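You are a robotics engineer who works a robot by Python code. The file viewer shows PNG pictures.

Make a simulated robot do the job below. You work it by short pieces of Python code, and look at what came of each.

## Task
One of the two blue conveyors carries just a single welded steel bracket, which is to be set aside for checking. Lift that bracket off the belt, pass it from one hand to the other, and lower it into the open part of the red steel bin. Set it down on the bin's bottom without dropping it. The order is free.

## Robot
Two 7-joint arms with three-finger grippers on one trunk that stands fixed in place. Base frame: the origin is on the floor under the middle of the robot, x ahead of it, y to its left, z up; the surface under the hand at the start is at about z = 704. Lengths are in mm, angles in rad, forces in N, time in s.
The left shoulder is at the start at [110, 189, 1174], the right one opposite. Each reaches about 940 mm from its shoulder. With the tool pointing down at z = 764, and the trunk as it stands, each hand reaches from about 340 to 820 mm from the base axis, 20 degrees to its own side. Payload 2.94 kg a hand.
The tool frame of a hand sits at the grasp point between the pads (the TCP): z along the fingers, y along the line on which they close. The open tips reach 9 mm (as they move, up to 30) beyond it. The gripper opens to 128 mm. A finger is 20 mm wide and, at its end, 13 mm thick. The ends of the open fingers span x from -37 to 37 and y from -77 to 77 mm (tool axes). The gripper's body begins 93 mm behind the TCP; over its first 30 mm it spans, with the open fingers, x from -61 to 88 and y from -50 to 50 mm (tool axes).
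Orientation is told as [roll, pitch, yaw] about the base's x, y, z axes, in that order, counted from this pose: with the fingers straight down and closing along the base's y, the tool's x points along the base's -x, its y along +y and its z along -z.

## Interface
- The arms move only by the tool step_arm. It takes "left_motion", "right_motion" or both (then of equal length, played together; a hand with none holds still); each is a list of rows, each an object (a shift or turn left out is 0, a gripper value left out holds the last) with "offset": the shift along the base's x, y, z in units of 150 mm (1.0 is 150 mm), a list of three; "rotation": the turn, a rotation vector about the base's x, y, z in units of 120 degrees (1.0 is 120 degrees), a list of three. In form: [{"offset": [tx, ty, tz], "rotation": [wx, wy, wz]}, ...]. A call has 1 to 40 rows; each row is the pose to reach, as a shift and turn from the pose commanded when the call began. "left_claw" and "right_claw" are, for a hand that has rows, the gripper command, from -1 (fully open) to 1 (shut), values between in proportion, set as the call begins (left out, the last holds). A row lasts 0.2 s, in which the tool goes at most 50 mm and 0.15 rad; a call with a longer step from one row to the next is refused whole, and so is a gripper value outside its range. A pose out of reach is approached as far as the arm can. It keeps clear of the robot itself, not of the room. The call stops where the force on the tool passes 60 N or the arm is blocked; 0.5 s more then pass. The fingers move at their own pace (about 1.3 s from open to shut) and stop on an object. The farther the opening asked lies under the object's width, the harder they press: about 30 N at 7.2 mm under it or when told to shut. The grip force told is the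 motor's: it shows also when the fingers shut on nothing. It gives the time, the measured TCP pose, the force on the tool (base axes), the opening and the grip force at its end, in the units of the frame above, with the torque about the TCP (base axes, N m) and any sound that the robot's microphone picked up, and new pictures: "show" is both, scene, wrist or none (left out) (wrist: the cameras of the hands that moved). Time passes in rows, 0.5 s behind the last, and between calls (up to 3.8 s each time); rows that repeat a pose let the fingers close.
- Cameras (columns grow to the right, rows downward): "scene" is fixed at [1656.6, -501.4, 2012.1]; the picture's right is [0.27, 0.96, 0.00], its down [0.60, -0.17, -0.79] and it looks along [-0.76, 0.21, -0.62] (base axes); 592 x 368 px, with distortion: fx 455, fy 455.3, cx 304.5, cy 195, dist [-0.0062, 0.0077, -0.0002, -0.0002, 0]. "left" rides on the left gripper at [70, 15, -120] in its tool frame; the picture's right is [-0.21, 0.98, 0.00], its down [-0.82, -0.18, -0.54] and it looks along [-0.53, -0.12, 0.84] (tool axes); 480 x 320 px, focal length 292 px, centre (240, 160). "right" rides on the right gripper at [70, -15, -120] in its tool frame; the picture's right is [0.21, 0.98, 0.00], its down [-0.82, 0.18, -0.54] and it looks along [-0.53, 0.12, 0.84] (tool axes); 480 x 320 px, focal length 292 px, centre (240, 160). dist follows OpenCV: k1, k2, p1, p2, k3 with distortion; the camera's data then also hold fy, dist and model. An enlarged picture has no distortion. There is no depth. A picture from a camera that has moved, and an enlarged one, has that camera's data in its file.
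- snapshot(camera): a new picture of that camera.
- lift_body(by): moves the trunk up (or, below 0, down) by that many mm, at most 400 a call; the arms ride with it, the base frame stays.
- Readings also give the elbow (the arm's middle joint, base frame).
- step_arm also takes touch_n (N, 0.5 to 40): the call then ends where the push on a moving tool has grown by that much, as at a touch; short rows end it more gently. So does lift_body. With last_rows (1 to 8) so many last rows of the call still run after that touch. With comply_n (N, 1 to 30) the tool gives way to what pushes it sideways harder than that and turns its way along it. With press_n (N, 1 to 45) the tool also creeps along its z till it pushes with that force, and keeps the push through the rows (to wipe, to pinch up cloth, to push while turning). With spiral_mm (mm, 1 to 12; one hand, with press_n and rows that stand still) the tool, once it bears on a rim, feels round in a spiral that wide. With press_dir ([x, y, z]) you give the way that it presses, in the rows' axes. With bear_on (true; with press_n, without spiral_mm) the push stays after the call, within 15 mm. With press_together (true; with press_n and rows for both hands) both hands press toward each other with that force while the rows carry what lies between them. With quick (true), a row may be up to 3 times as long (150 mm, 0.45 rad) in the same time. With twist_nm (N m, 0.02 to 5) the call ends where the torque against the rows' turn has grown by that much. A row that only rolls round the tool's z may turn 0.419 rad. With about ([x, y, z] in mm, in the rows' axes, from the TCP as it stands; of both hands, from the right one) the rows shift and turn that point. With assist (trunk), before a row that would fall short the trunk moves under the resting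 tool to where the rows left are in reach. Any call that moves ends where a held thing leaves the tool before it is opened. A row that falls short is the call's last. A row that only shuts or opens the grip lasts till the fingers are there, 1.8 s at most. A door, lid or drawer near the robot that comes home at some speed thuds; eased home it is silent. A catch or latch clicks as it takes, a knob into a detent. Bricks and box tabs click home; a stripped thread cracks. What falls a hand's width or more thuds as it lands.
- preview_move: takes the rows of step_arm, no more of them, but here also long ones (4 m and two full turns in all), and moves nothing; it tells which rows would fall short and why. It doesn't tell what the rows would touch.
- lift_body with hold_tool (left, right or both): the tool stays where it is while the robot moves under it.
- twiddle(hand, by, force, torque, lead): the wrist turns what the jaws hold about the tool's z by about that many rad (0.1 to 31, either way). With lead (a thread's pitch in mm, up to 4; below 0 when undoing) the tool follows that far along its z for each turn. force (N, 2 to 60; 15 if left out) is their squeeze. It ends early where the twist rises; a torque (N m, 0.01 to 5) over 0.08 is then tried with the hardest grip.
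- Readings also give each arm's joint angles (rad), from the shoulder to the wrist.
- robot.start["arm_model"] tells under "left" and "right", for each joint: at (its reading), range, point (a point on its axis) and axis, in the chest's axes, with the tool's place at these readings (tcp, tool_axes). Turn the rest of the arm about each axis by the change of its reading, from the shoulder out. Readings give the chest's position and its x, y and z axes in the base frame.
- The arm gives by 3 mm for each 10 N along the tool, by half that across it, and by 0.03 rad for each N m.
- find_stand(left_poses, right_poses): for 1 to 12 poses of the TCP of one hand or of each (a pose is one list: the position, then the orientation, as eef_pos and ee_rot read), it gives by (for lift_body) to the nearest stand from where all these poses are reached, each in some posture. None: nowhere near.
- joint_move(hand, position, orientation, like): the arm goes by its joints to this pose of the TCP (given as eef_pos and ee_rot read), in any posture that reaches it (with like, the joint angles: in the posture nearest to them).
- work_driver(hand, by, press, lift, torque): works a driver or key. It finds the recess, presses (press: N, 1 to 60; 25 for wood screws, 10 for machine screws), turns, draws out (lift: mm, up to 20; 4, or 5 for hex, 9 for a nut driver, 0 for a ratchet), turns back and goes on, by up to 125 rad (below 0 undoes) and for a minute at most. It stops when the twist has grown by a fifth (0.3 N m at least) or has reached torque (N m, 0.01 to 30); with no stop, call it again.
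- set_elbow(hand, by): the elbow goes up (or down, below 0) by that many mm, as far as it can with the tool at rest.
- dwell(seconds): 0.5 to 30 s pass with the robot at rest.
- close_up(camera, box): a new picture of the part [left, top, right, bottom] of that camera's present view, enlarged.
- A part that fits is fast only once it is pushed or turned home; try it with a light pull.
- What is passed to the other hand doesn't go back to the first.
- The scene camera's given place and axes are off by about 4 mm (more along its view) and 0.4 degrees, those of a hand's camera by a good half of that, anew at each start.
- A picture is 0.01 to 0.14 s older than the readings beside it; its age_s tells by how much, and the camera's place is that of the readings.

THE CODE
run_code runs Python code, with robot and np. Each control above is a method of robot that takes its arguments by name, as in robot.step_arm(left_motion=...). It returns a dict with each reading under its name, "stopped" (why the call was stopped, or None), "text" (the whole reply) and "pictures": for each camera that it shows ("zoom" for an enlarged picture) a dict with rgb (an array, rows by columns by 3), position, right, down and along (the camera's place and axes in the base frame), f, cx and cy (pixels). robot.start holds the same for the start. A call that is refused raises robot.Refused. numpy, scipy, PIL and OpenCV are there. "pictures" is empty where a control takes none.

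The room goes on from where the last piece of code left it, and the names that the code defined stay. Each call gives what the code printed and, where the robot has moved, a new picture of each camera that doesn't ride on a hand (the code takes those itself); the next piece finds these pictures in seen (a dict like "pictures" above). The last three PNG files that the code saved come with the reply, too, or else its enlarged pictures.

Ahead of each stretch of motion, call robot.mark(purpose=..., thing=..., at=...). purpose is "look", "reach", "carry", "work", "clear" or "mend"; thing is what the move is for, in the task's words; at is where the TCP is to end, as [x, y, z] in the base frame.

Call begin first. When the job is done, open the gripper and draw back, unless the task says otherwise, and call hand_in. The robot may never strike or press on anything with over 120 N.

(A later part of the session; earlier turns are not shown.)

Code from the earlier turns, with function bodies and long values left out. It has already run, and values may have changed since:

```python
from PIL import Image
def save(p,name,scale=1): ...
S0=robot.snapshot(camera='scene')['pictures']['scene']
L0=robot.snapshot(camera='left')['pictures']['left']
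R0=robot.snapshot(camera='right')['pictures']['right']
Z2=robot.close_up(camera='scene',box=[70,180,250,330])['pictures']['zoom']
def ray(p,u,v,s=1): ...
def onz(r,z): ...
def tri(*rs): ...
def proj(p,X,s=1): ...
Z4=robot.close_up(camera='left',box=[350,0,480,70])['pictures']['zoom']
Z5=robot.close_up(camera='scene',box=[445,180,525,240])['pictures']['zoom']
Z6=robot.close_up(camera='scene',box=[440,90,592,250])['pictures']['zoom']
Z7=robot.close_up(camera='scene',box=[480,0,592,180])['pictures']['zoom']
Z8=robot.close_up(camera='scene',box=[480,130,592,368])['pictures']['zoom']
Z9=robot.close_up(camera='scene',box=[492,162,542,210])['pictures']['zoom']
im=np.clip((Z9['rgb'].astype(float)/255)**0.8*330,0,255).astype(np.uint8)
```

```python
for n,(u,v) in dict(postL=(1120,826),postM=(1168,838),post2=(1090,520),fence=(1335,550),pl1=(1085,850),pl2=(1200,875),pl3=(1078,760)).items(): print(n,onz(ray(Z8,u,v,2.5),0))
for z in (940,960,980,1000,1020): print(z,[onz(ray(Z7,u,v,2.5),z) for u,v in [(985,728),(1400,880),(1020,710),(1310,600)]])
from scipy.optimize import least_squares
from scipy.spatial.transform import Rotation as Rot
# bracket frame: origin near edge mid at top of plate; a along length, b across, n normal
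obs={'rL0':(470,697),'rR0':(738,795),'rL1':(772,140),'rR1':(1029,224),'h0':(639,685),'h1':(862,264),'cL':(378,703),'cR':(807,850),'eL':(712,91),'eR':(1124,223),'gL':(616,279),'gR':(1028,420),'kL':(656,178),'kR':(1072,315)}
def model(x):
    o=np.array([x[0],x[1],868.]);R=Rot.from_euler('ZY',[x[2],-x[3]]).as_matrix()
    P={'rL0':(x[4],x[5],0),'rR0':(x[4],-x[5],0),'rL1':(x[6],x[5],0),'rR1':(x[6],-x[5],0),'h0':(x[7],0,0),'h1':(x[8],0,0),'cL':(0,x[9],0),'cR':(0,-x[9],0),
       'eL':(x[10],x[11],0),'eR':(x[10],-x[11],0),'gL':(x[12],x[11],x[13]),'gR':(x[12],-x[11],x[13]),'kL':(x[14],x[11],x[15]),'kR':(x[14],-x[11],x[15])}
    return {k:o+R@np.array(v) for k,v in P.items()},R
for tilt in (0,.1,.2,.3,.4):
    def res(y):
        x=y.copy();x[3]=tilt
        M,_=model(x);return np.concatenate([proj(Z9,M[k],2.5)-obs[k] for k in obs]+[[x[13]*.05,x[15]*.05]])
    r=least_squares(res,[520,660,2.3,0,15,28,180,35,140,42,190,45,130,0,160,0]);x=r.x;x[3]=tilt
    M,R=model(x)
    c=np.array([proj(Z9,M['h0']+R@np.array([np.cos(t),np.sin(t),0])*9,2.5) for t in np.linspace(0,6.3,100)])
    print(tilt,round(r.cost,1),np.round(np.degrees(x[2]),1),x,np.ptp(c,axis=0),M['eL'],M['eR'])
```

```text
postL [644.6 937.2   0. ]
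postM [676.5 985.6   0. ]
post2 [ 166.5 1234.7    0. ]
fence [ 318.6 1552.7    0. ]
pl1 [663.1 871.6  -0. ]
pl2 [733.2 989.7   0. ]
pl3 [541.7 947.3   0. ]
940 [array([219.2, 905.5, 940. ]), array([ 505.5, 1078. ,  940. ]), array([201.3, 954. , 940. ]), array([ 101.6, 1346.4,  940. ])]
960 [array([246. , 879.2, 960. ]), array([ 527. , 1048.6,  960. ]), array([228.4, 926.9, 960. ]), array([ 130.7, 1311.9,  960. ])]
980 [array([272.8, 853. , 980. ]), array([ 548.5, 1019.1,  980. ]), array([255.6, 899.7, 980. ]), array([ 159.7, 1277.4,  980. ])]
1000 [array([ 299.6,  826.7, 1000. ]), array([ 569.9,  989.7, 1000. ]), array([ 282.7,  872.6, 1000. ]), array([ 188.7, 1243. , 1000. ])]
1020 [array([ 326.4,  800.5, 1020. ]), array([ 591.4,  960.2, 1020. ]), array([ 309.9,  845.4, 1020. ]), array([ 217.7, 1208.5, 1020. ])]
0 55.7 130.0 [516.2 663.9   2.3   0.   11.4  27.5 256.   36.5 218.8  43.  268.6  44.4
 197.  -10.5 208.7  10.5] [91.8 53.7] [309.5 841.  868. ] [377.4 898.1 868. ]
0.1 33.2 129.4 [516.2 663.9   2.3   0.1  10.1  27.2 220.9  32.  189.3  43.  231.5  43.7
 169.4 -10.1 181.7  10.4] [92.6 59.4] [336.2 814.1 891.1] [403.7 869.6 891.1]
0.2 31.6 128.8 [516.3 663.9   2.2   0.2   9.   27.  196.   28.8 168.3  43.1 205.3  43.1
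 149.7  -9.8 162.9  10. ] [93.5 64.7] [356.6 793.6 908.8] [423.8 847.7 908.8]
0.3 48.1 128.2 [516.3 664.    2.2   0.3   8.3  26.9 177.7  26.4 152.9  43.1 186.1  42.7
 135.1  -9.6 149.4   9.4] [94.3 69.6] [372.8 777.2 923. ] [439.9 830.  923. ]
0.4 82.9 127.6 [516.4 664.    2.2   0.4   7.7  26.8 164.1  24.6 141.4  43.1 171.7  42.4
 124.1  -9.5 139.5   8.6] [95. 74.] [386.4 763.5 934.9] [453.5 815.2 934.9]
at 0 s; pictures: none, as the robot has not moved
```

```python
from scipy.interpolate import CubicSpline, PchipInterpolator
np.set_printoptions(precision=2,suppress=True,linewidth=160)
R00=np.diag([-1.,1,-1])
def Rtool(rpy): return Rot.from_euler('xyz',rpy).as_matrix()@R00
def rpy_of(R): return Rot.from_matrix(R@R00).as_euler('xyz')
def Ryp(yaw,pitch=0,roll=0): return Rtool(np.radians([roll,pitch,yaw]))
state=dict(robot.start)
def upd(r):
    state.update({k:v for k,v in r.items() if k not in('pictures',)});return r
def pose(h): return np.array(state[h+'_eef_pos'],float),Rtool(state[h+'_ee_rot'])
def rows_from(p0,R0_,poses):
    return [{'offset':[float(v) for v in (np.array(p)-p0)/150],'rotation':[float(v) for v in Rot.from_matrix(R@R0_.T).as_rotvec()/np.radians(120)]} for p,R in poses]
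def path(wps,n=None,vmax=40,wmax=0.125,ease=0.25):
    # wps: rows of x,y,z,yaw,pitch,roll (deg); smooth path, eased at both ends
    W=np.array(wps,float)
    d=np.maximum(np.linalg.norm(np.diff(W[:,:3],axis=0),axis=1)/vmax,np.radians(np.linalg.norm(np.diff(W[:,3:],axis=0),axis=1))/wmax)
    s=np.r_[0,np.cumsum(np.maximum(d,1e-6))];f=PchipInterpolator(s/s[-1],W)
    def mk(n):
        t=(np.arange(n)+.5)/n;v=np.minimum(1,np.minimum(t,1-t)/ease+0.1);u=np.cumsum(v)/v.sum()
        return [(q[:3],Ryp(*q[3:])) for q in f(u)]
    def ok(P):
        Q=[(W[0,:3],Ryp(*W[0,3:]))]+P
        return all(np.linalg.norm(a[0]-b[0])<=min(48,vmax*1.15) and Rot.from_matrix(b[1]@a[1].T).magnitude()<=min(.145,wmax*1.15) for a,b in zip(Q,Q[1:]))
    if n: return mk(n)
    n=max(2,int(s[-1]))
    while not ok(mk(n)): n+=1
    return mk(n)
AM=robot.start['arm_model']
def fk(h,q,st=None):
    st=st or state
    m=AM[h];C=np.array(st['chest axes']).T;c=np.array(st['chest position'])
    R=np.eye(3);t=np.zeros(3);pts=[]
    for i in range(7):
        p=np.array(m['point'][i]);a=np.array(m['axis'][i]);pts.append(c+C@(R@p+t))
        Ri=Rot.from_rotvec(a/np.linalg.norm(a)*(q[i]-m['at'][i])).as_matrix()
        t=t+R@(p-Ri@p);R=R@Ri
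    return c+C@(R@np.array(m['tcp'])+t),C@R@np.array(m['tool_axes']).T,np.array(pts)
def ik(h,p,R,q0):
    lo,hi=np.array(AM[h]['range']).T;q0=np.clip(q0,lo+1e-3,hi-1e-3)
    def res(q):
        P,Q,_=fk(h,q);return np.r_[(P-p)/10,Rot.from_matrix(Q@R.T).as_rotvec()*30,(q-q0)*.3,(q-(lo+hi)/2)/(hi-lo)*.4]
    r=least_squares(res,q0,bounds=(lo,hi));return r.x,np.linalg.norm(r.fun[:6])
print(fk('left',state['left_joint angles']))
p0,Q0=pose('left')
P=path([[*p0,0,0,0],[470,540,1060,100,-10,0],[478,711,960,129,-18,0],[462,730,885,129,-18,0]])
print(len(P))
q=np.array(state['left_joint angles'])
for p,R in P:
    q,e=ik('left',p,R,q);print(p,q,round(e,2),fk('left',q)[2][3])
print(robot.preview_move(left_motion=rows_from(p0,Q0,P))['text'])
```

```text
(array([ 518.84,  292.19, 1198.07]), array([[-1., -0., -0.],
       [-0.,  1.,  0.],
       [ 0.,  0., -1.]]), array([[  78.65,  124.91, 1154.19],
       [ 110.35,  187.82, 1173.13],
       [ 157.55,  282.17, 1201.43],
       [ 289.98,  486.62, 1282.54],
       [ 375.02,  440.45, 1338.92],
       [ 518.98,  292.  , 1436.03],
       [ 518.96,  292.07, 1381.01]]))
27
[ 517.87  294.49 1198.98] [ 2.2   1.58 -1.05  1.75 -1.18  2.01 -2.32] 0.0 [ 287.17  487.72 1284.12]
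[ 515.65  296.33 1198.08] [ 2.19  1.59 -1.04  1.76 -1.18  2.01 -2.28] 0.0 [ 284.83  489.46 1283.09]
[ 512.51  299.46 1196.49] [ 2.17  1.6  -1.02  1.77 -1.18  2.01 -2.22] 0.0 [ 281.24  492.14 1281.26]
[ 508.55  304.34 1193.95] [ 2.14  1.62 -0.99  1.78 -1.18  2.01 -2.14] 0.0 [ 276.18  495.9  1278.37]
[ 503.94  311.55 1190.08] [ 2.09  1.64 -0.95  1.8  -1.19  2.01 -2.05] 0.0 [ 269.42  500.83 1274.08]
[ 498.83  321.74 1184.51] [ 2.03  1.67 -0.88  1.82 -1.19  2.   -1.95] 0.0 [ 260.22  506.92 1268.83]
[ 493.76  334.72 1177.3 ] [ 1.95  1.7  -0.83  1.84 -1.2   1.99 -1.85] 0.0 [ 247.87  513.59 1264.74]
[ 489.2   349.48 1169.02] [ 1.87  1.75 -0.77  1.86 -1.22  1.97 -1.76] 0.0 [ 233.63  519.87 1262.3 ]
[ 485.14  365.85 1159.75] [ 1.79  1.79 -0.72  1.87 -1.23  1.95 -1.68] 0.0 [ 217.82  525.33 1262.02]
[ 481.59  383.69 1149.61] [ 1.7   1.84 -0.68  1.88 -1.24  1.91 -1.61] 0.0 [ 200.96  529.51 1264.38]
[ 478.52  402.84 1138.68] [ 1.6   1.89 -0.65  1.88 -1.25  1.86 -1.55] 0.0 [ 183.92  531.96 1269.65]
[ 475.94  423.14 1127.06] [ 1.51  1.95 -0.62  1.87 -1.26  1.8  -1.5 ] 0.0 [ 167.91  532.39 1277.58]
[ 473.83  444.44 1114.85] [ 1.42  2.   -0.61  1.86 -1.27  1.74 -1.45] 0.0 [ 154.41  530.95 1287.14]
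[ 472.19  466.58 1102.14] [ 1.34  2.04 -0.61  1.84 -1.27  1.68 -1.4 ] 0.0 [ 144.62  528.29 1296.7 ]
[ 471.02  489.41 1089.04] [ 1.26  2.07 -0.62  1.81 -1.28  1.62 -1.35] 0.0 [ 139.14  525.36 1304.61]
[ 470.29  512.76 1075.63] [ 1.18  2.09 -0.62  1.78 -1.28  1.58 -1.3 ] 0.0 [ 137.85  523.05 1309.67]
[ 470.    536.49 1062.01] [ 1.11  2.1  -0.62  1.73 -1.29  1.54 -1.24] 0.0 [ 140.2   522.02 1311.05]
[ 470.6   565.31 1047.61] [ 1.05  2.08 -0.61  1.66 -1.32  1.53 -1.19] 0.0 [ 146.63  523.19 1306.54]
[ 472.41  603.58 1031.13] [ 0.98  2.03 -0.59  1.55 -1.38  1.55 -1.14] 0.0 [ 158.46  528.23 1290.48]
[ 474.72  644.58 1012.28] [ 0.96  1.93 -0.56  1.4  -1.47  1.6  -1.11] 0.0 [ 174.03  535.79 1261.12]
[476.81 681.42 990.76] [ 1.    1.83 -0.57  1.25 -1.59  1.65 -1.11] 0.0 [ 191.26  540.39 1228.39]
[477.91 705.64 968.5 ] [ 1.02  1.76 -0.59  1.15 -1.66  1.65 -1.13] 0.0 [ 204.02  540.93 1206.13]
[476.84 716.81 946.72] [ 1.01  1.73 -0.6   1.1  -1.67  1.61 -1.15] 0.0 [ 207.81  541.23 1195.31]
[472.24 723.79 924.49] [ 0.98  1.72 -0.62  1.09 -1.66  1.56 -1.16] 0.0 [ 207.06  542.15 1188.72]
[467.4  727.69 905.67] [ 0.94  1.71 -0.63  1.09 -1.64  1.52 -1.16] 0.0 [ 205.49  543.04 1183.96]
[463.87 729.43 892.29] [ 0.92  1.71 -0.64  1.09 -1.63  1.49 -1.15] 0.0 [ 204.31  543.66 1180.68]
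[462. 730. 885.] [ 0.91  1.7  -0.65  1.09 -1.63  1.47 -1.15] 0.0 [ 203.74  543.95 1178.97]
every row is in reach
at 0 s; pictures: scene
```

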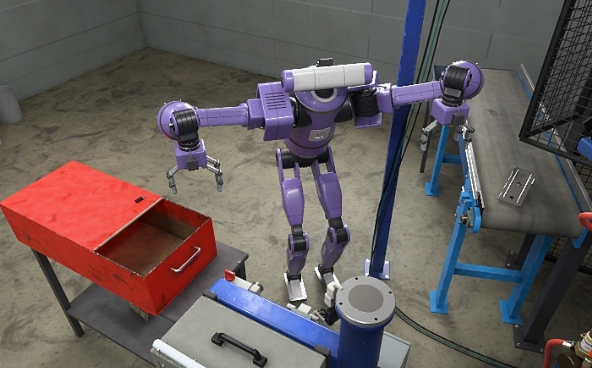

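```python
def show(r,hs=('left','right')):
    print('t',r['t'],'stopped',r['stopped'])
    for h in hs:
        print(h,{k[len(h)+1:]:v for k,v in r.items() if k.startswith(h+'_')})
    print({k:v for k,v in r.items() if not k.startswith(('left_','right_')) and k not in('text','pictures','t','stopped')})
robot.mark(purpose='reach',thing='welded steel bracket',at=[462,730,885])
p0,Q0=pose('left')
P=path([[*p0,0,0,0],[495,540,1045,100,-8,0]])
print(len(P))
r=upd(robot.step_arm(left_motion=rows_from(p0,Q0,P),left_claw=-1,show='wrist'));show(r,['left'])
L1=r['pictures']['left'];save(L1,'l1.png',2)
c=proj(L1,[452,742,885]);print(c)
ZA=robot.close_up(camera='left',box=[int(c[0]-90),int(c[1]-80),int(c[0]+90),int(c[1]+70)])['pictures']['zoom'];save(ZA,'za.png',3)
```

```text
16
t 3.6 stopped None
left {'eef_pos': [495.5, 540.0, 1045.9], 'ee_rot': [-0.001, -0.133, 1.744], 'wrist_force': [0.6, -0.8, -0.1], 'wrist_torque': [-0.01, -0.02, 0.02], 'grip_width': 128.0, 'grasp_force': 0.0, 'joint angles': [1.768, 1.96, -1.203, 1.669, -1.407, 1.62, -1.229], 'elbow': [162.7, 536.9, 1271.0]}
{"left joints allow a turn about the tool's z of": [1.745, -4.189], 'trunk travel left (down, up)': [-373.0, 174.0], 'chest position': [61.5, -0.7, 1164.5], 'chest axes': [[0.8598, 0.0, -0.5106], [0.0, 1.0, 0.0], [0.5106, 0.0, 0.8598]]}
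[275.4  192.91]
at 4 s; pictures: scene, l1.png, za.png
```

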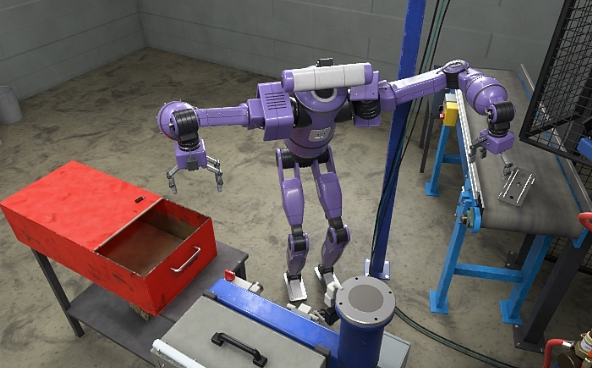

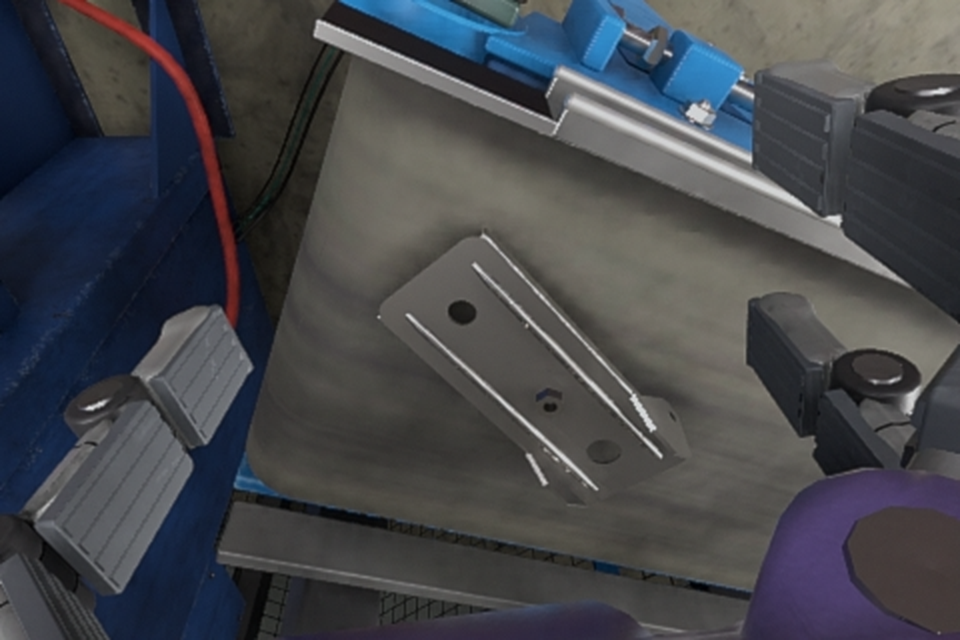

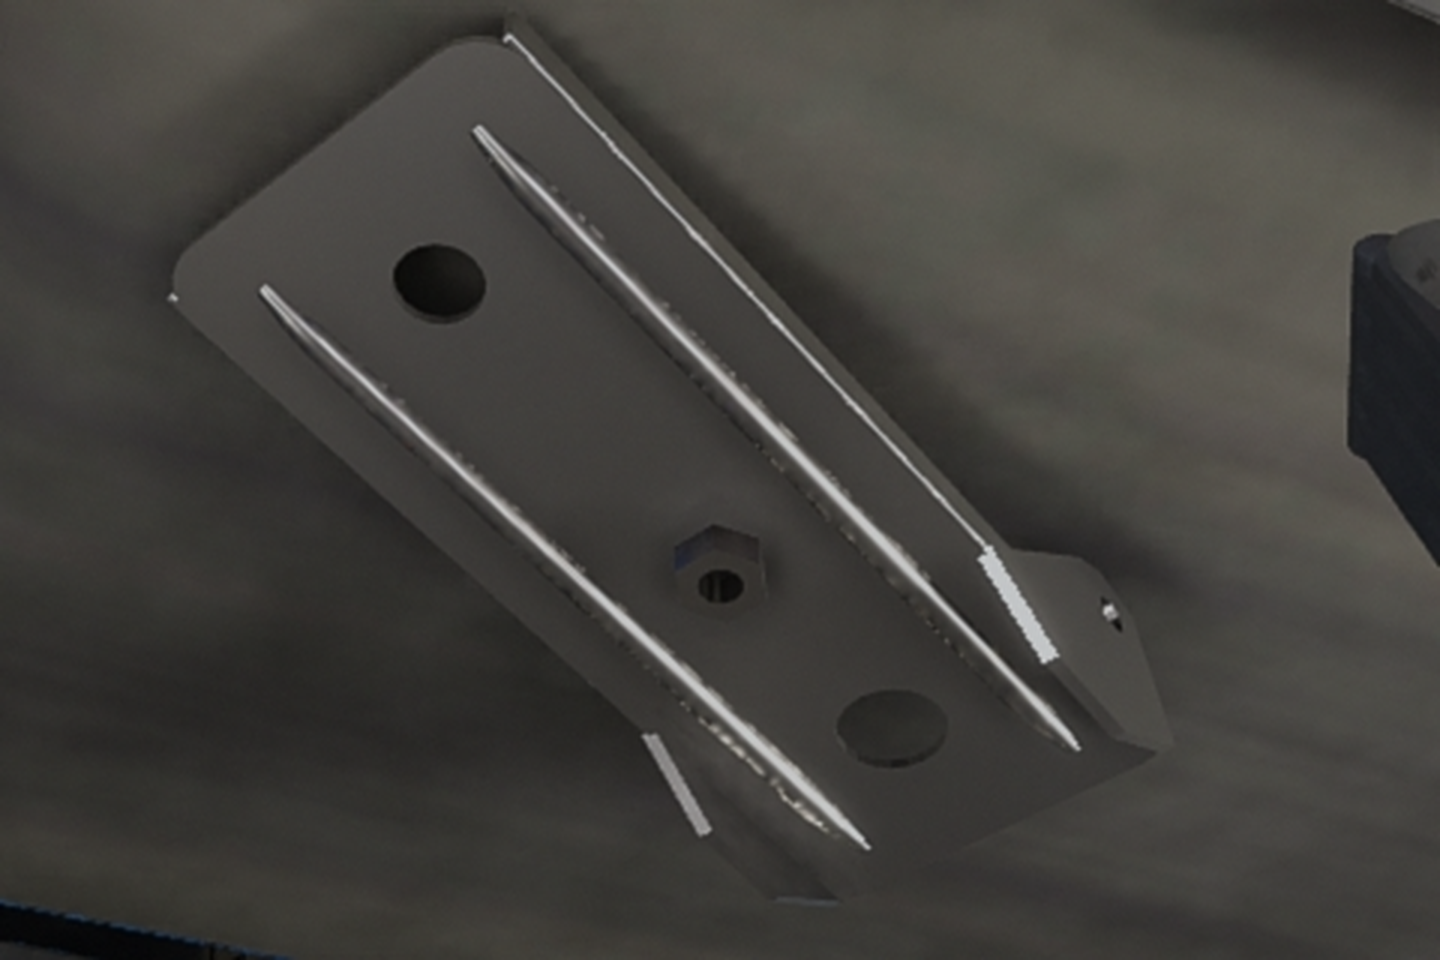

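```python
obsA={'rL0':(478,128),'rR0':(264,288),'rL1':(1080,750),'rR1':(869,848),'h0':(439,284),'h1':(892,728),'cL':(507,38),'cR':(171,298),'gL':(986,550),'gR':(649,736),'kL':(1050,660),'kR':(704,832),'nut':(720,586),'footL':(510,14),'eL':(1162,750)}
obs['nut']=(780,407);obs['footL']=(370,732)
T={}
for k in obsA:
    T[k],e=tri(ray(Z9,*obs[k],2.5),ray(ZA,*obsA[k],3));print(k,T[k],e)
print('rail',tri(ray(Z5,583,344,2),ray(L1,315,37,2)),tri(ray(Z4,474,186,2),ray(L1,315,37,2)))
a=(T['rL1']+T['rR1']-T['rL0']-T['rR0']);a/=np.linalg.norm(a)
print('dir',np.degrees(np.arctan2(a[1],a[0])),'tilt',np.degrees(np.arcsin(a[2])))
b=np.cross([0,0,1],a);b/=np.linalg.norm(b);n=np.cross(a,b);B=np.c_[a,b,n];o=(T['cL']+T['cR'])/2
for k in T: print(k,B.T@(T[k]-o))
def onplane(r,p,nn):
    return r[0]+r[1]*((p-r[0])@nn)/(r[1]@nn)
for nm,(u,v),w in [('fl0',(518,12),44),('flmid',(760,272),44),('fl1',(1010,548),44),('ear1',(1078,558),48),('ear2',(1100,570),48),('ear3',(1128,607),48),('ear4',(1168,722),48),('ear5',(1170,745),48),('hole',(1111,613),48)]:
    X=onplane(ray(ZA,u,v,3),o+b*w,b);print(nm,X,B.T@(X-o))
def bright(p,name,s=3,g=.8,k=420):
    im=np.clip((p['rgb'].astype(float)/255)**g*k,0,255).astype(np.uint8);Image.fromarray(im).resize((int(im.shape[1]*s),int(im.shape[0]*s)),Image.LANCZOS).save(name)
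bright(ZA,'za.png')
ZB=robot.close_up(camera='scene',box=[430,50,570,220])['pictures']['zoom'];save(ZB,'zb.png',2.5)
```

```text
rL0 [498.53 644.19 879.03] [0.1, 0.1]
rR0 [540.8  677.99 879.05] [0.2, 0.2]
rL1 [374.91 796.12 907.71] [0.4, 0.4]
rR1 [418.4  828.18 908.84] [0.3, 0.3]
h0 [507.52 677.01 882.12] [0.0, 0.0]
h1 [415.76 790.32 903.78] [0.4, 0.4]
cL [492.62 627.31 876.54] [0.0, 0.0]
cR [559.06 680.72 878.12] [0.3, 0.3]
gL [399.78 742.26 897.34] [0.2, 0.2]
gR [468.44 794.06 899.49] [0.8, 0.8]
kL [389.84 753.92 915.83] [0.6, 0.6]
kR [457.84 806.36 916.8 ] [0.5, 0.5]
nut [454.86 741.89 903.04] [0.3, 0.3]
footL [491.92 628.09 868.03] [0.4, 0.4]
eL [359.36 791.07 911.77] [0.9, 0.9]
rail (array([555.98, 515.  , 903.01]), [0.1, 0.1]) (array([554.44, 513.6 , 908.37]), [0.2, 0.2])
dir 129.15500745281977 tilt 8.534992745655657
rL0 [ 9.77 27.38  0.25]
rR0 [  9.3  -26.74   0.34]
rL1 [207.72  27.31  -0.46]
rR1 [205.32 -26.66   1.05]
h0 [29.79 -0.31  0.38]
h1 [177.19  -0.7    0.15]
cL [ 0.15 42.62 -0.82]
cR [ -0.15 -42.62   0.82]
gL [149.36  42.03  -2.18]
gR [146.52 -43.92   0.42]
kL [167.24  42.38  13.84]
kR [165.14 -43.47  15.13]
nut [115.52  -0.45   8.66]
footL [-0.09 42.67 -9.39]
eL [214.17  42.55   2.69]
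fl0 [490.37 627.89 867.15] [  0.6   44.   -10.38]
flmid [446.15 682.2  877.03] [ 71.32  44.   -11.  ]
fl1 [392.94 747.55 892.11] [156.9   44.    -8.61]
ear1 [372.3  766.55 879.09] [182.43  48.   -25.59]
ear2 [364.74 775.84 874.82] [193.64  48.   -31.6 ]
ear3 [358.36 783.67 879.35] [204.3   48.   -28.62]
ear4 [359.6  782.15 912.28] [207.25  48.     4.24]
ear5 [362.3  778.83 920.49] [204.23  48.    12.99]
hole [366.75 773.37 889.34] [192.65  48.   -16.76]
at 4 s; pictures: za.png, zb.png
```

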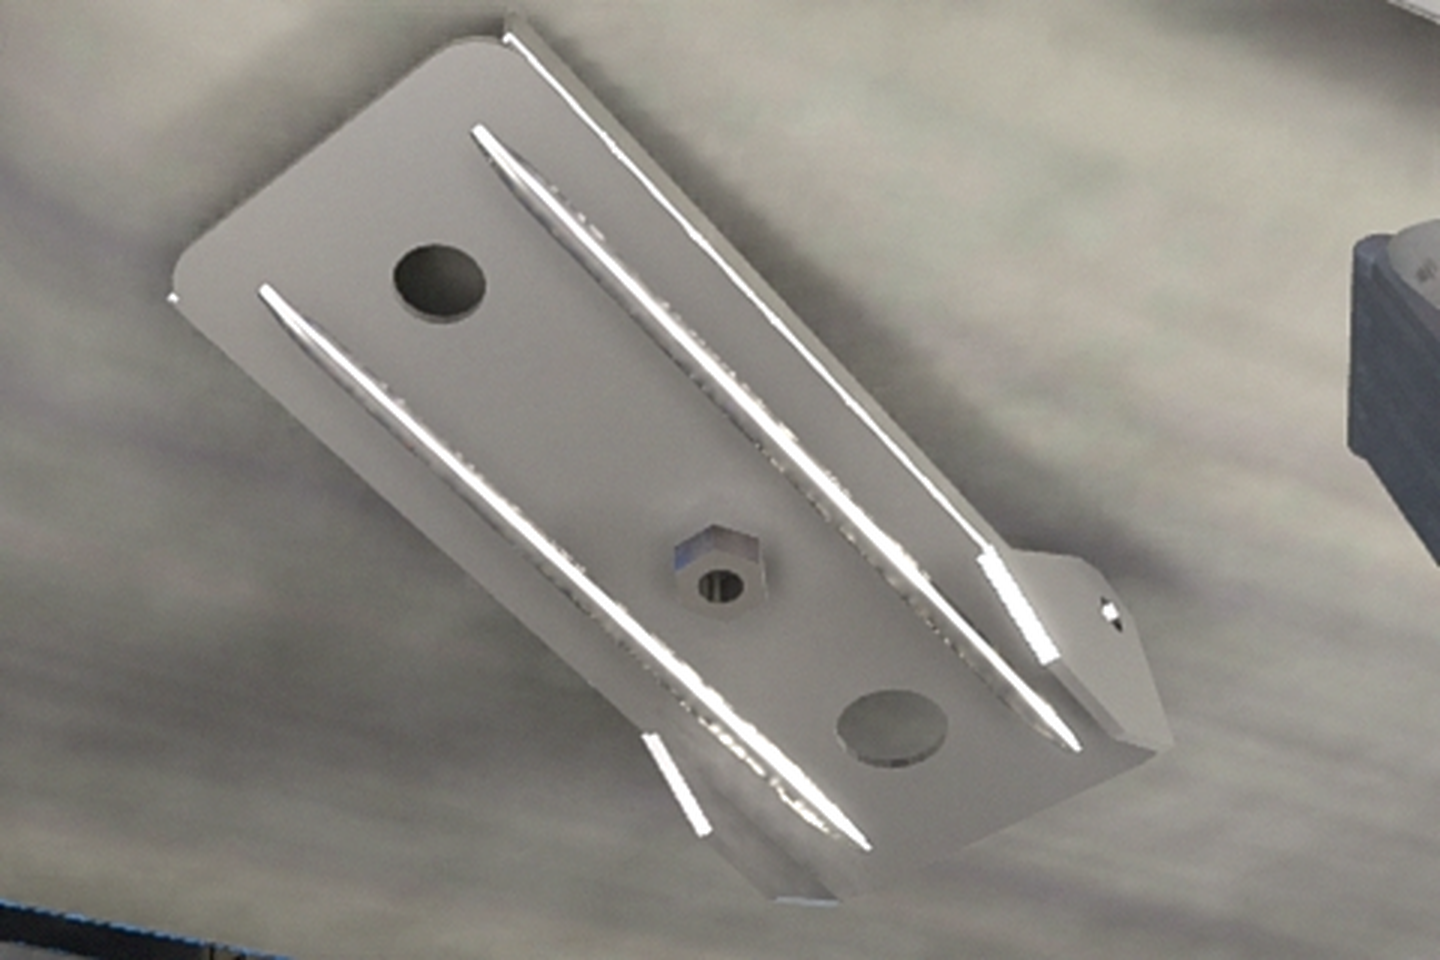

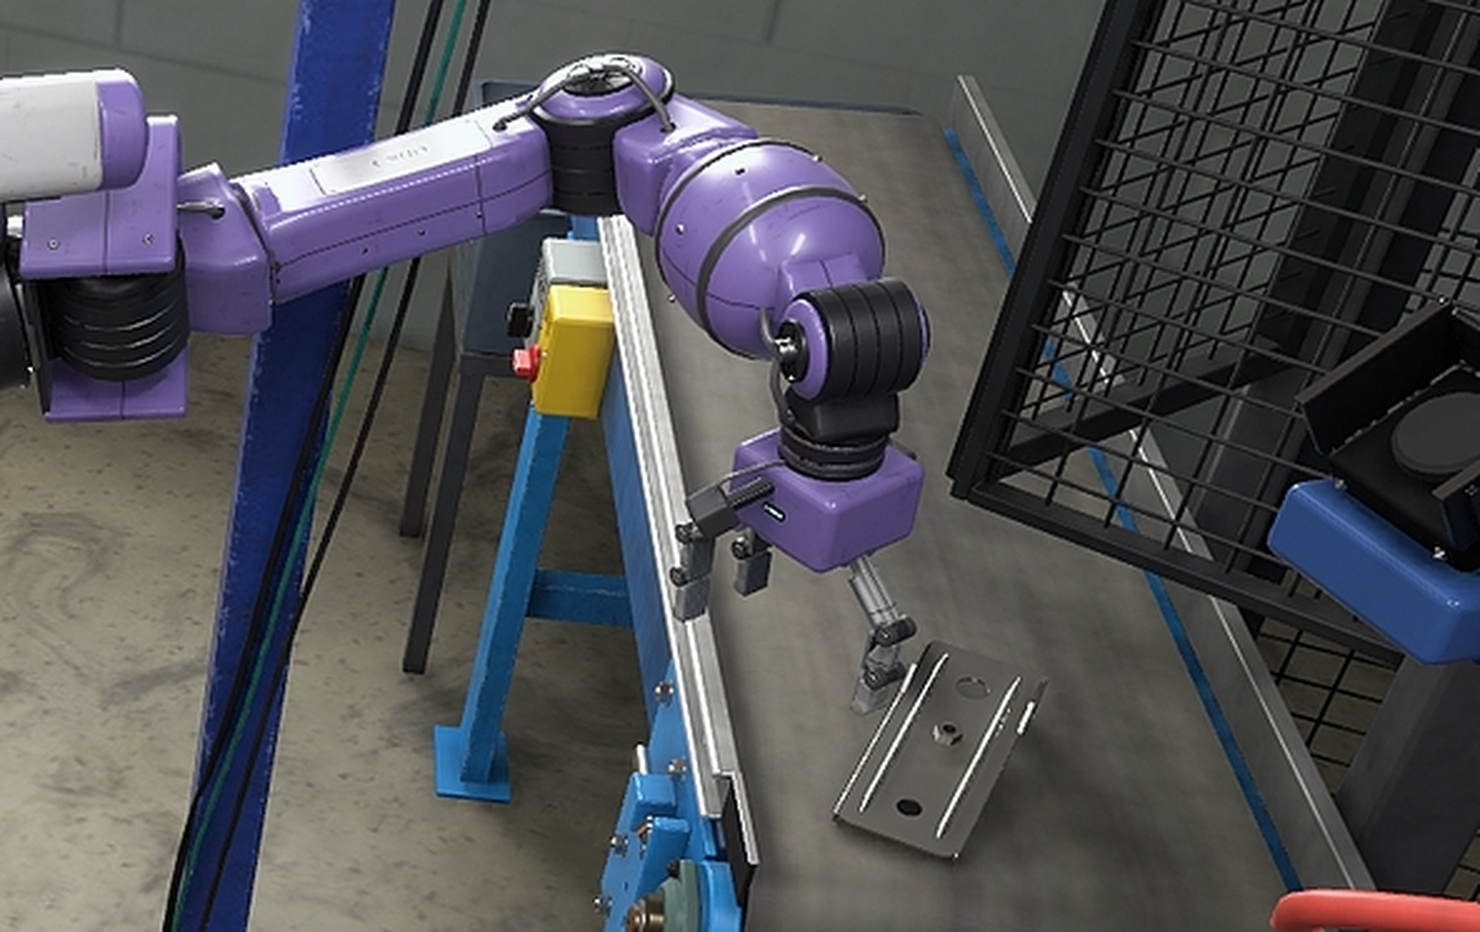

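```python
G=o+B@np.array([95,0,8.]);PG=G+n*65;print(G,PG)
robot.mark(purpose='reach',thing='welded steel bracket',at=[float(v) for v in G])
cmd={'left':(np.array([495,540,1045.]),Ryp(100,-8,0)),'right':pose('right')}
def go(left=None,right=None,**kw):
    args={}
    for h,P in (('left',left),('right',right)):
        if P is not None: args[h+'_motion']=rows_from(*cmd[h],P)
    r=upd(robot.step_arm(**args,**kw))
    for h,P in (('left',left),('right',right)):
        if P is not None: cmd[h]=(np.array(P[-1][0]),P[-1][1]) if r['stopped'] is None else pose(h)
    return r
P=path([[495,540,1045,100,-8,0],[*PG,129.1,-8.5,0]]);print(len(P))
r=go(left=P,left_claw=-0.75,show='wrist');show(r,['left'])
L2=r['pictures']['left'];bright(L2,'l2.png',3,k=340)
```

```text
[467.27 725.95 899.34] [473.36 718.47 963.62]
6
t 5.5 stopped None
left {'eef_pos': [474.5, 718.1, 962.6], 'ee_rot': [0.0, -0.147, 2.253], 'wrist_force': [-0.5, 0.4, 0.1], 'wrist_torque': [-0.01, 0.01, 0.02], 'grip_width': 111.9, 'grasp_force': 0.1, 'joint angles': [1.553, 1.85, -1.318, 1.079, -1.339, 1.456, -1.258], 'elbow': [198.4, 533.1, 1237.7]}
{"left joints allow a turn about the tool's z of": [1.745, -4.189], 'the left upper arm leant on something, up to 6 N': '', 'trunk travel left (down, up)': [-373.0, 174.0], 'chest position': [61.6, -0.7, 1164.4], 'chest axes': [[0.8597, 0.0, -0.5107], [0.0, 1.0, 0.0], [0.5107, 0.0, 0.8597]]}
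at 5 s; pictures: scene, l2.png
```

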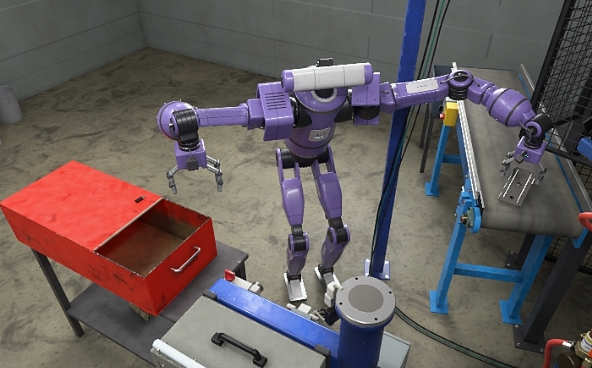

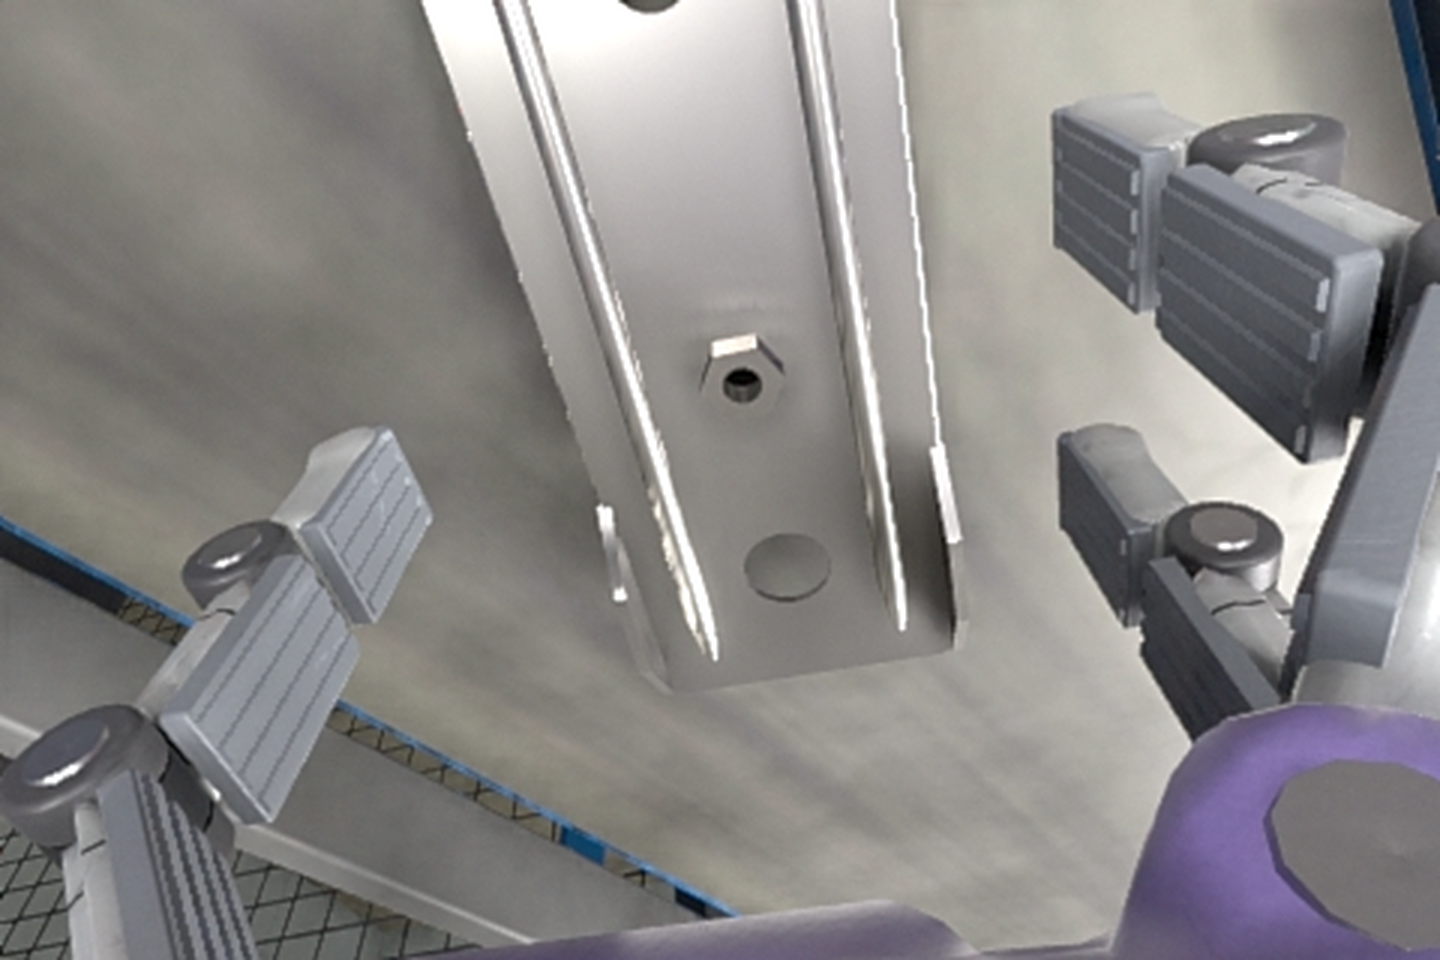

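```python
print(r['text'])
ZC=robot.close_up(camera='scene',box=[340,40,480,130])['pictures']['zoom'];save(ZC,'zc.png',2.5)
ZD=robot.close_up(camera='scene',box=[350,0,480,290])['pictures']['zoom'];save(ZD,'zd.png',2.5)
obsB={'rL1':(903,632),'rR1':(716,661),'h1':(787,567),'gL':(937,449),'gR':(604,508),'kL':(953,540),'kR':(620,598),'nut':(742,386)}
for k in obsB:
    X,e=tri(ray(Z9,*obs[k],2.5),ray(ZA,*obsA[k],3),ray(L2,*obsB[k],3));X2,e2=tri(ray(ZA,*obsA[k],3),ray(L2,*obsB[k],3));print(k,B.T@(X-o),e,B.T@(X2-o),e2)
p,R=pose('left')
for nm,(u,v),y in [('f1a',(1053,108),56),('f1b',(1053,245),56),('f2a',(1060,437),56),('f2b',(1060,530),56),('tha',(390,430),-56),('thb',(433,518),-56),('f1c',(1140,150),56),('f1d',(1160,200),56),('f1e',(1335,275),56)]:
    X=onplane(ray(L2,u,v,3),p+R[:,1]*y,R[:,1]);print(nm,R.T@(X-p))
p,R=np.array(robot.start['left_eef_pos']),Rtool(robot.start['left_ee_rot'])
for nm,(u,v),y in [('f1a',(754,73),64),('f1b',(752,168),64),('f2a',(748,300),64),('f2b',(748,360),64),('tha',(220,307),-64),('thb',(252,368),-64)]:
    X=onplane(ray(L0,u,v,2),p+R[:,1]*y,R[:,1]);print(nm,R.T@(X-p))
```

```text
t: 5.5
left_eef_pos: [474.5, 718.1, 962.6]
left_ee_rot: [0.0, -0.147, 2.253]
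left_wrist_force: [-0.5, 0.4, 0.1]
left_wrist_torque: [-0.01, 0.01, 0.02]
left_grip_width: 111.9
left_grasp_force: 0.1
left_joint angles: [1.553, 1.85, -1.318, 1.079, -1.339, 1.456, -1.258]
left_elbow: [198.4, 533.1, 1237.7]
right_eef_pos: [425.2, -525.2, 1117.2]
right_ee_rot: [-0.002, -0.001, 0.001]
right_wrist_force: [0.1, 0.4, 0.0]
right_wrist_torque: [0.01, -0.01, 0.01]
right_grip_width: 128.2
right_grasp_force: 0.1
right_joint angles: [-0.058, 1.684, 1.049, 1.669, 1.731, -2.009, 0.206]
right_elbow: [126.2, -557.7, 1208.9]
left joints allow a turn about the tool's z of: [1.745, -4.189]
the left upper arm leant on something, up to 6 N
trunk travel left (down, up): [-373.0, 174.0]
chest position: [61.6, -0.7, 1164.4]
chest axes: [[0.8597, 0.0, -0.5107], [0.0, 1.0, 0.0], [0.5107, 0.0, 0.8597]]
rL1 [206.79  27.93   0.7 ] [1.0, 0.4, 1.0] [204.65  28.65   3.37] [0.2, 0.2]
rR1 [205.89 -26.81   0.98] [0.7, 0.1, 0.7] [206.46 -27.07   0.84] [0.3, 0.3]
h1 [176.78  -0.44   0.44] [0.4, 0.5, 0.4] [175.47   0.13   2.24] [0.2, 0.2]
gL [147.51  42.86  -0.18] [1.2, 0.1, 1.1] [146.14  43.64   1.74] [0.2, 0.2]
gR [146.53 -43.98   0.43] [0.8, 0.8, 0.1] [145.88 -43.52   1.97] [0.3, 0.3]
kL [165.7   42.84  15.15] [0.8, 0.9, 0.6] [164.59  43.22  16.9 ] [0.5, 0.5]
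kR [165.42 -43.55  15.06] [0.7, 0.4, 0.3] [165.35 -43.5   15.63] [0.0, 0.0]
nut [115.16  -0.33   8.92] [0.2, 0.4, 0.2] [114.68  -0.06   9.92] [0.2, 0.2]
f1a [37.55 56.   11.38]
f1b [17.36 56.   12.23]
f2a [-15.94  56.     9.87]
f2b [-36.47  56.    10.45]
tha [  9.33 -56.    10.99]
thb [ -9.64 -56.    11.05]
f1c [ 38.44  56.   -18.88]
f1d [ 34.44  56.   -24.62]
f1e [ 37.27  56.   -55.79]
f1a [34.87 64.   10.31]
f1b [14.55 64.    9.72]
f2a [-20.64  64.     9.5 ]
f2b [-39.18  64.     8.16]
tha [ 10.3  -64.     1.28]
thb [ -8.39 -64.     0.93]
at 5 s; pictures: zc.png, zd.png
```

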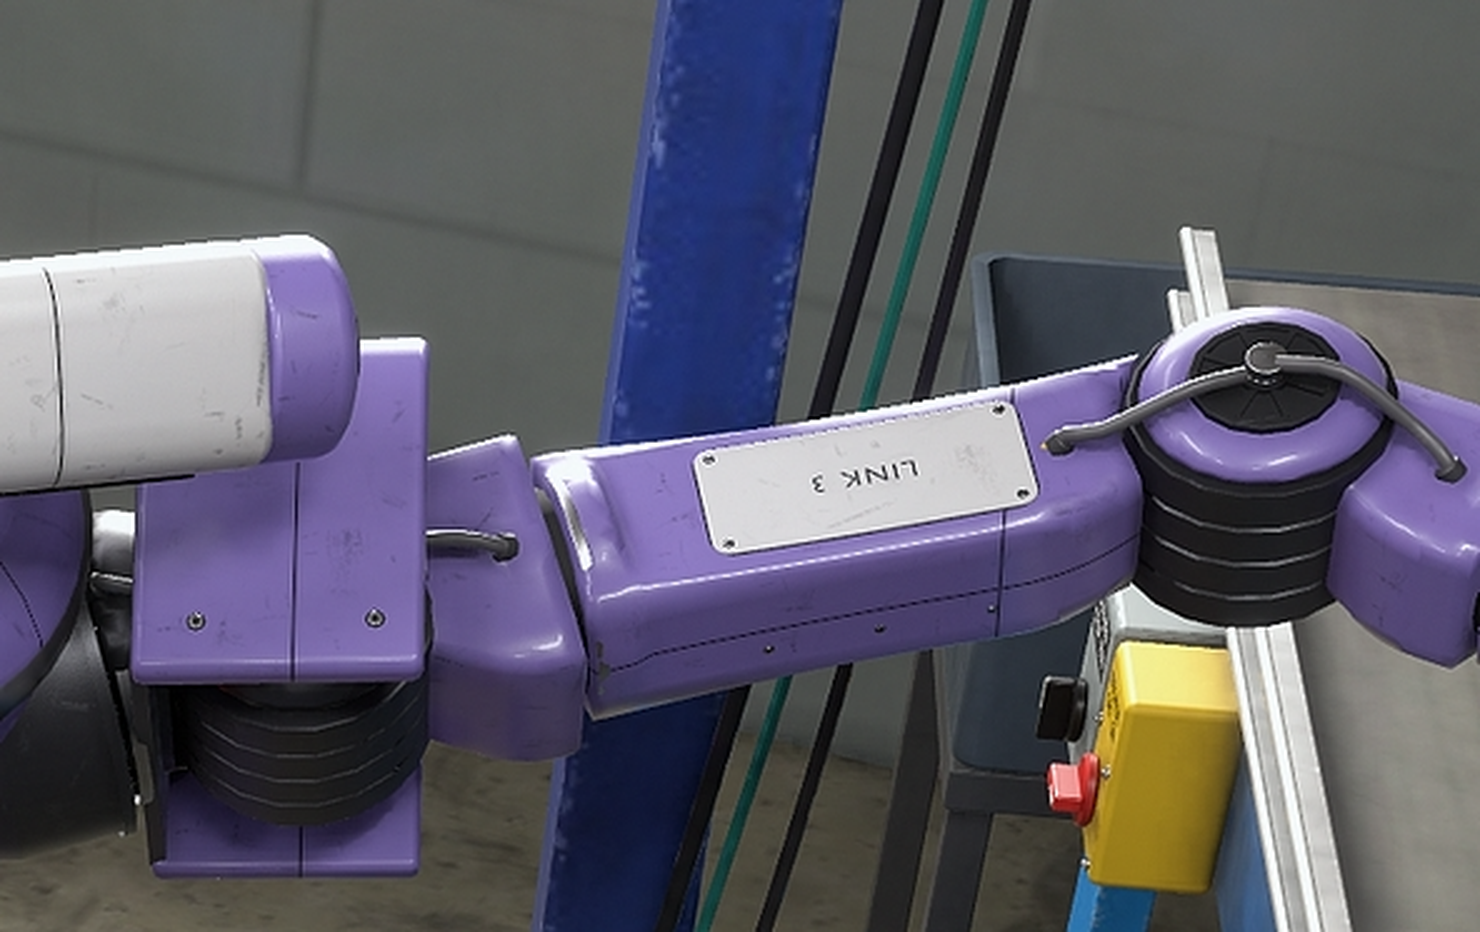

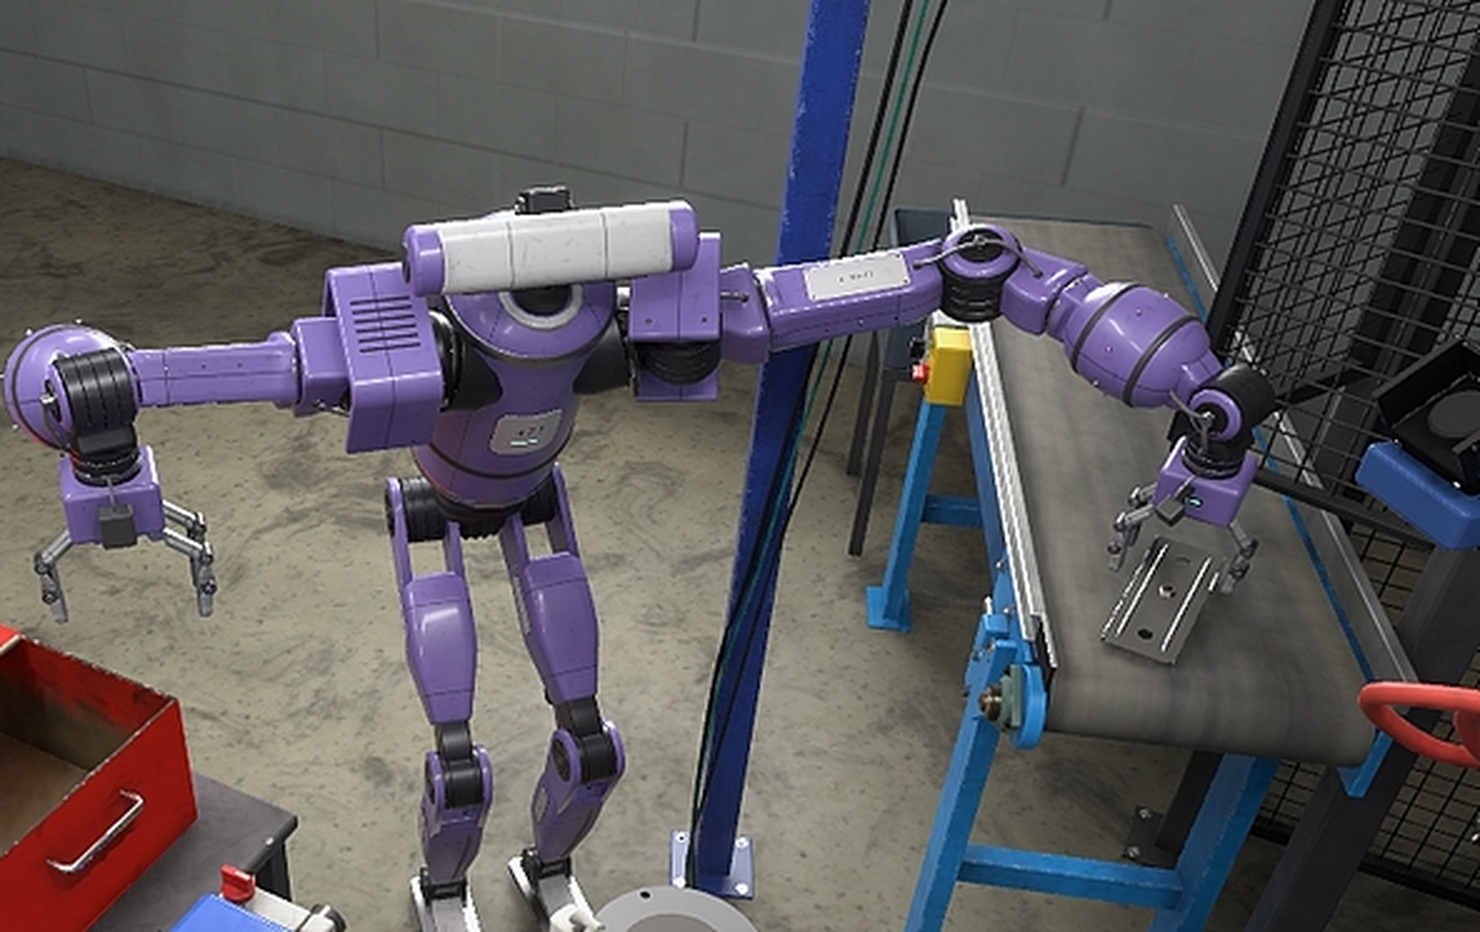

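```python
G=o+B@np.array([96,0,6.5])
robot.mark(purpose='reach',thing='welded steel bracket',at=[float(v) for v in G])
P=path([[*PG,129.1,-8.5,0],[*G,129.1,-8.5,0]],vmax=20);print(len(P))
r=go(left=P);show(r,['left'])
if r['stopped'] is None and np.linalg.norm(r['left_wrist_force'])<5:
    r=go(left=[P[-1]],left_claw=1,show='wrist');show(r,['left'])
    L3=r['pictures']['left'];bright(L3,'l3.png',3,k=340)
    ZE=robot.close_up(camera='scene',box=[480,150,560,210])['pictures']['zoom'];save(ZE,'ze.png',2.5)
```

```text
4
t 6.7 stopped None
left {'eef_pos': [467.3, 726.5, 897.6], 'ee_rot': [0.0, -0.147, 2.251], 'wrist_force': [0.0, 0.1, 0.4], 'wrist_torque': [-0.01, 0.02, 0.01], 'grip_width': 111.9, 'grasp_force': 0.0, 'joint angles': [1.433, 1.81, -1.367, 1.066, -1.267, 1.299, -1.274], 'elbow': [207.9, 540.0, 1223.7]}
{"left joints allow a turn about the tool's z of": [1.745, -4.189], 'trunk travel left (down, up)': [-373.0, 174.0], 'chest position': [61.5, -0.7, 1164.5], 'chest axes': [[0.8598, 0.0, -0.5106], [0.0, 1.0, 0.0], [0.5106, 0.0, 0.8598]]}
t 7.9 stopped None
left {'eef_pos': [466.8, 725.0, 898.1], 'ee_rot': [-0.001, -0.147, 2.251], 'wrist_force': [3.2, -0.1, 0.5], 'mean force': [0.02, -0.25, 0.71], 'wrist_torque': [0.09, 0.22, -0.08], 'grip_width': 87.6, 'grasp_force': 30.1, 'joint angles': [1.433, 1.812, -1.367, 1.07, -1.267, 1.299, -1.272], 'elbow': [204.3, 540.0, 1221.8]}
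{"left joints allow a turn about the tool's z of": [1.745, -4.189], 'trunk travel left (down, up)': [-373.0, 174.0], 'chest position': [61.3, -0.9, 1164.5], 'chest axes': [[0.8599, 0.0001, -0.5105], [0.0, 1.0, 0.0002], [0.5105, -0.0001, 0.8599]]}
at 8 s; pictures: scene, l3.png, ze.png
```

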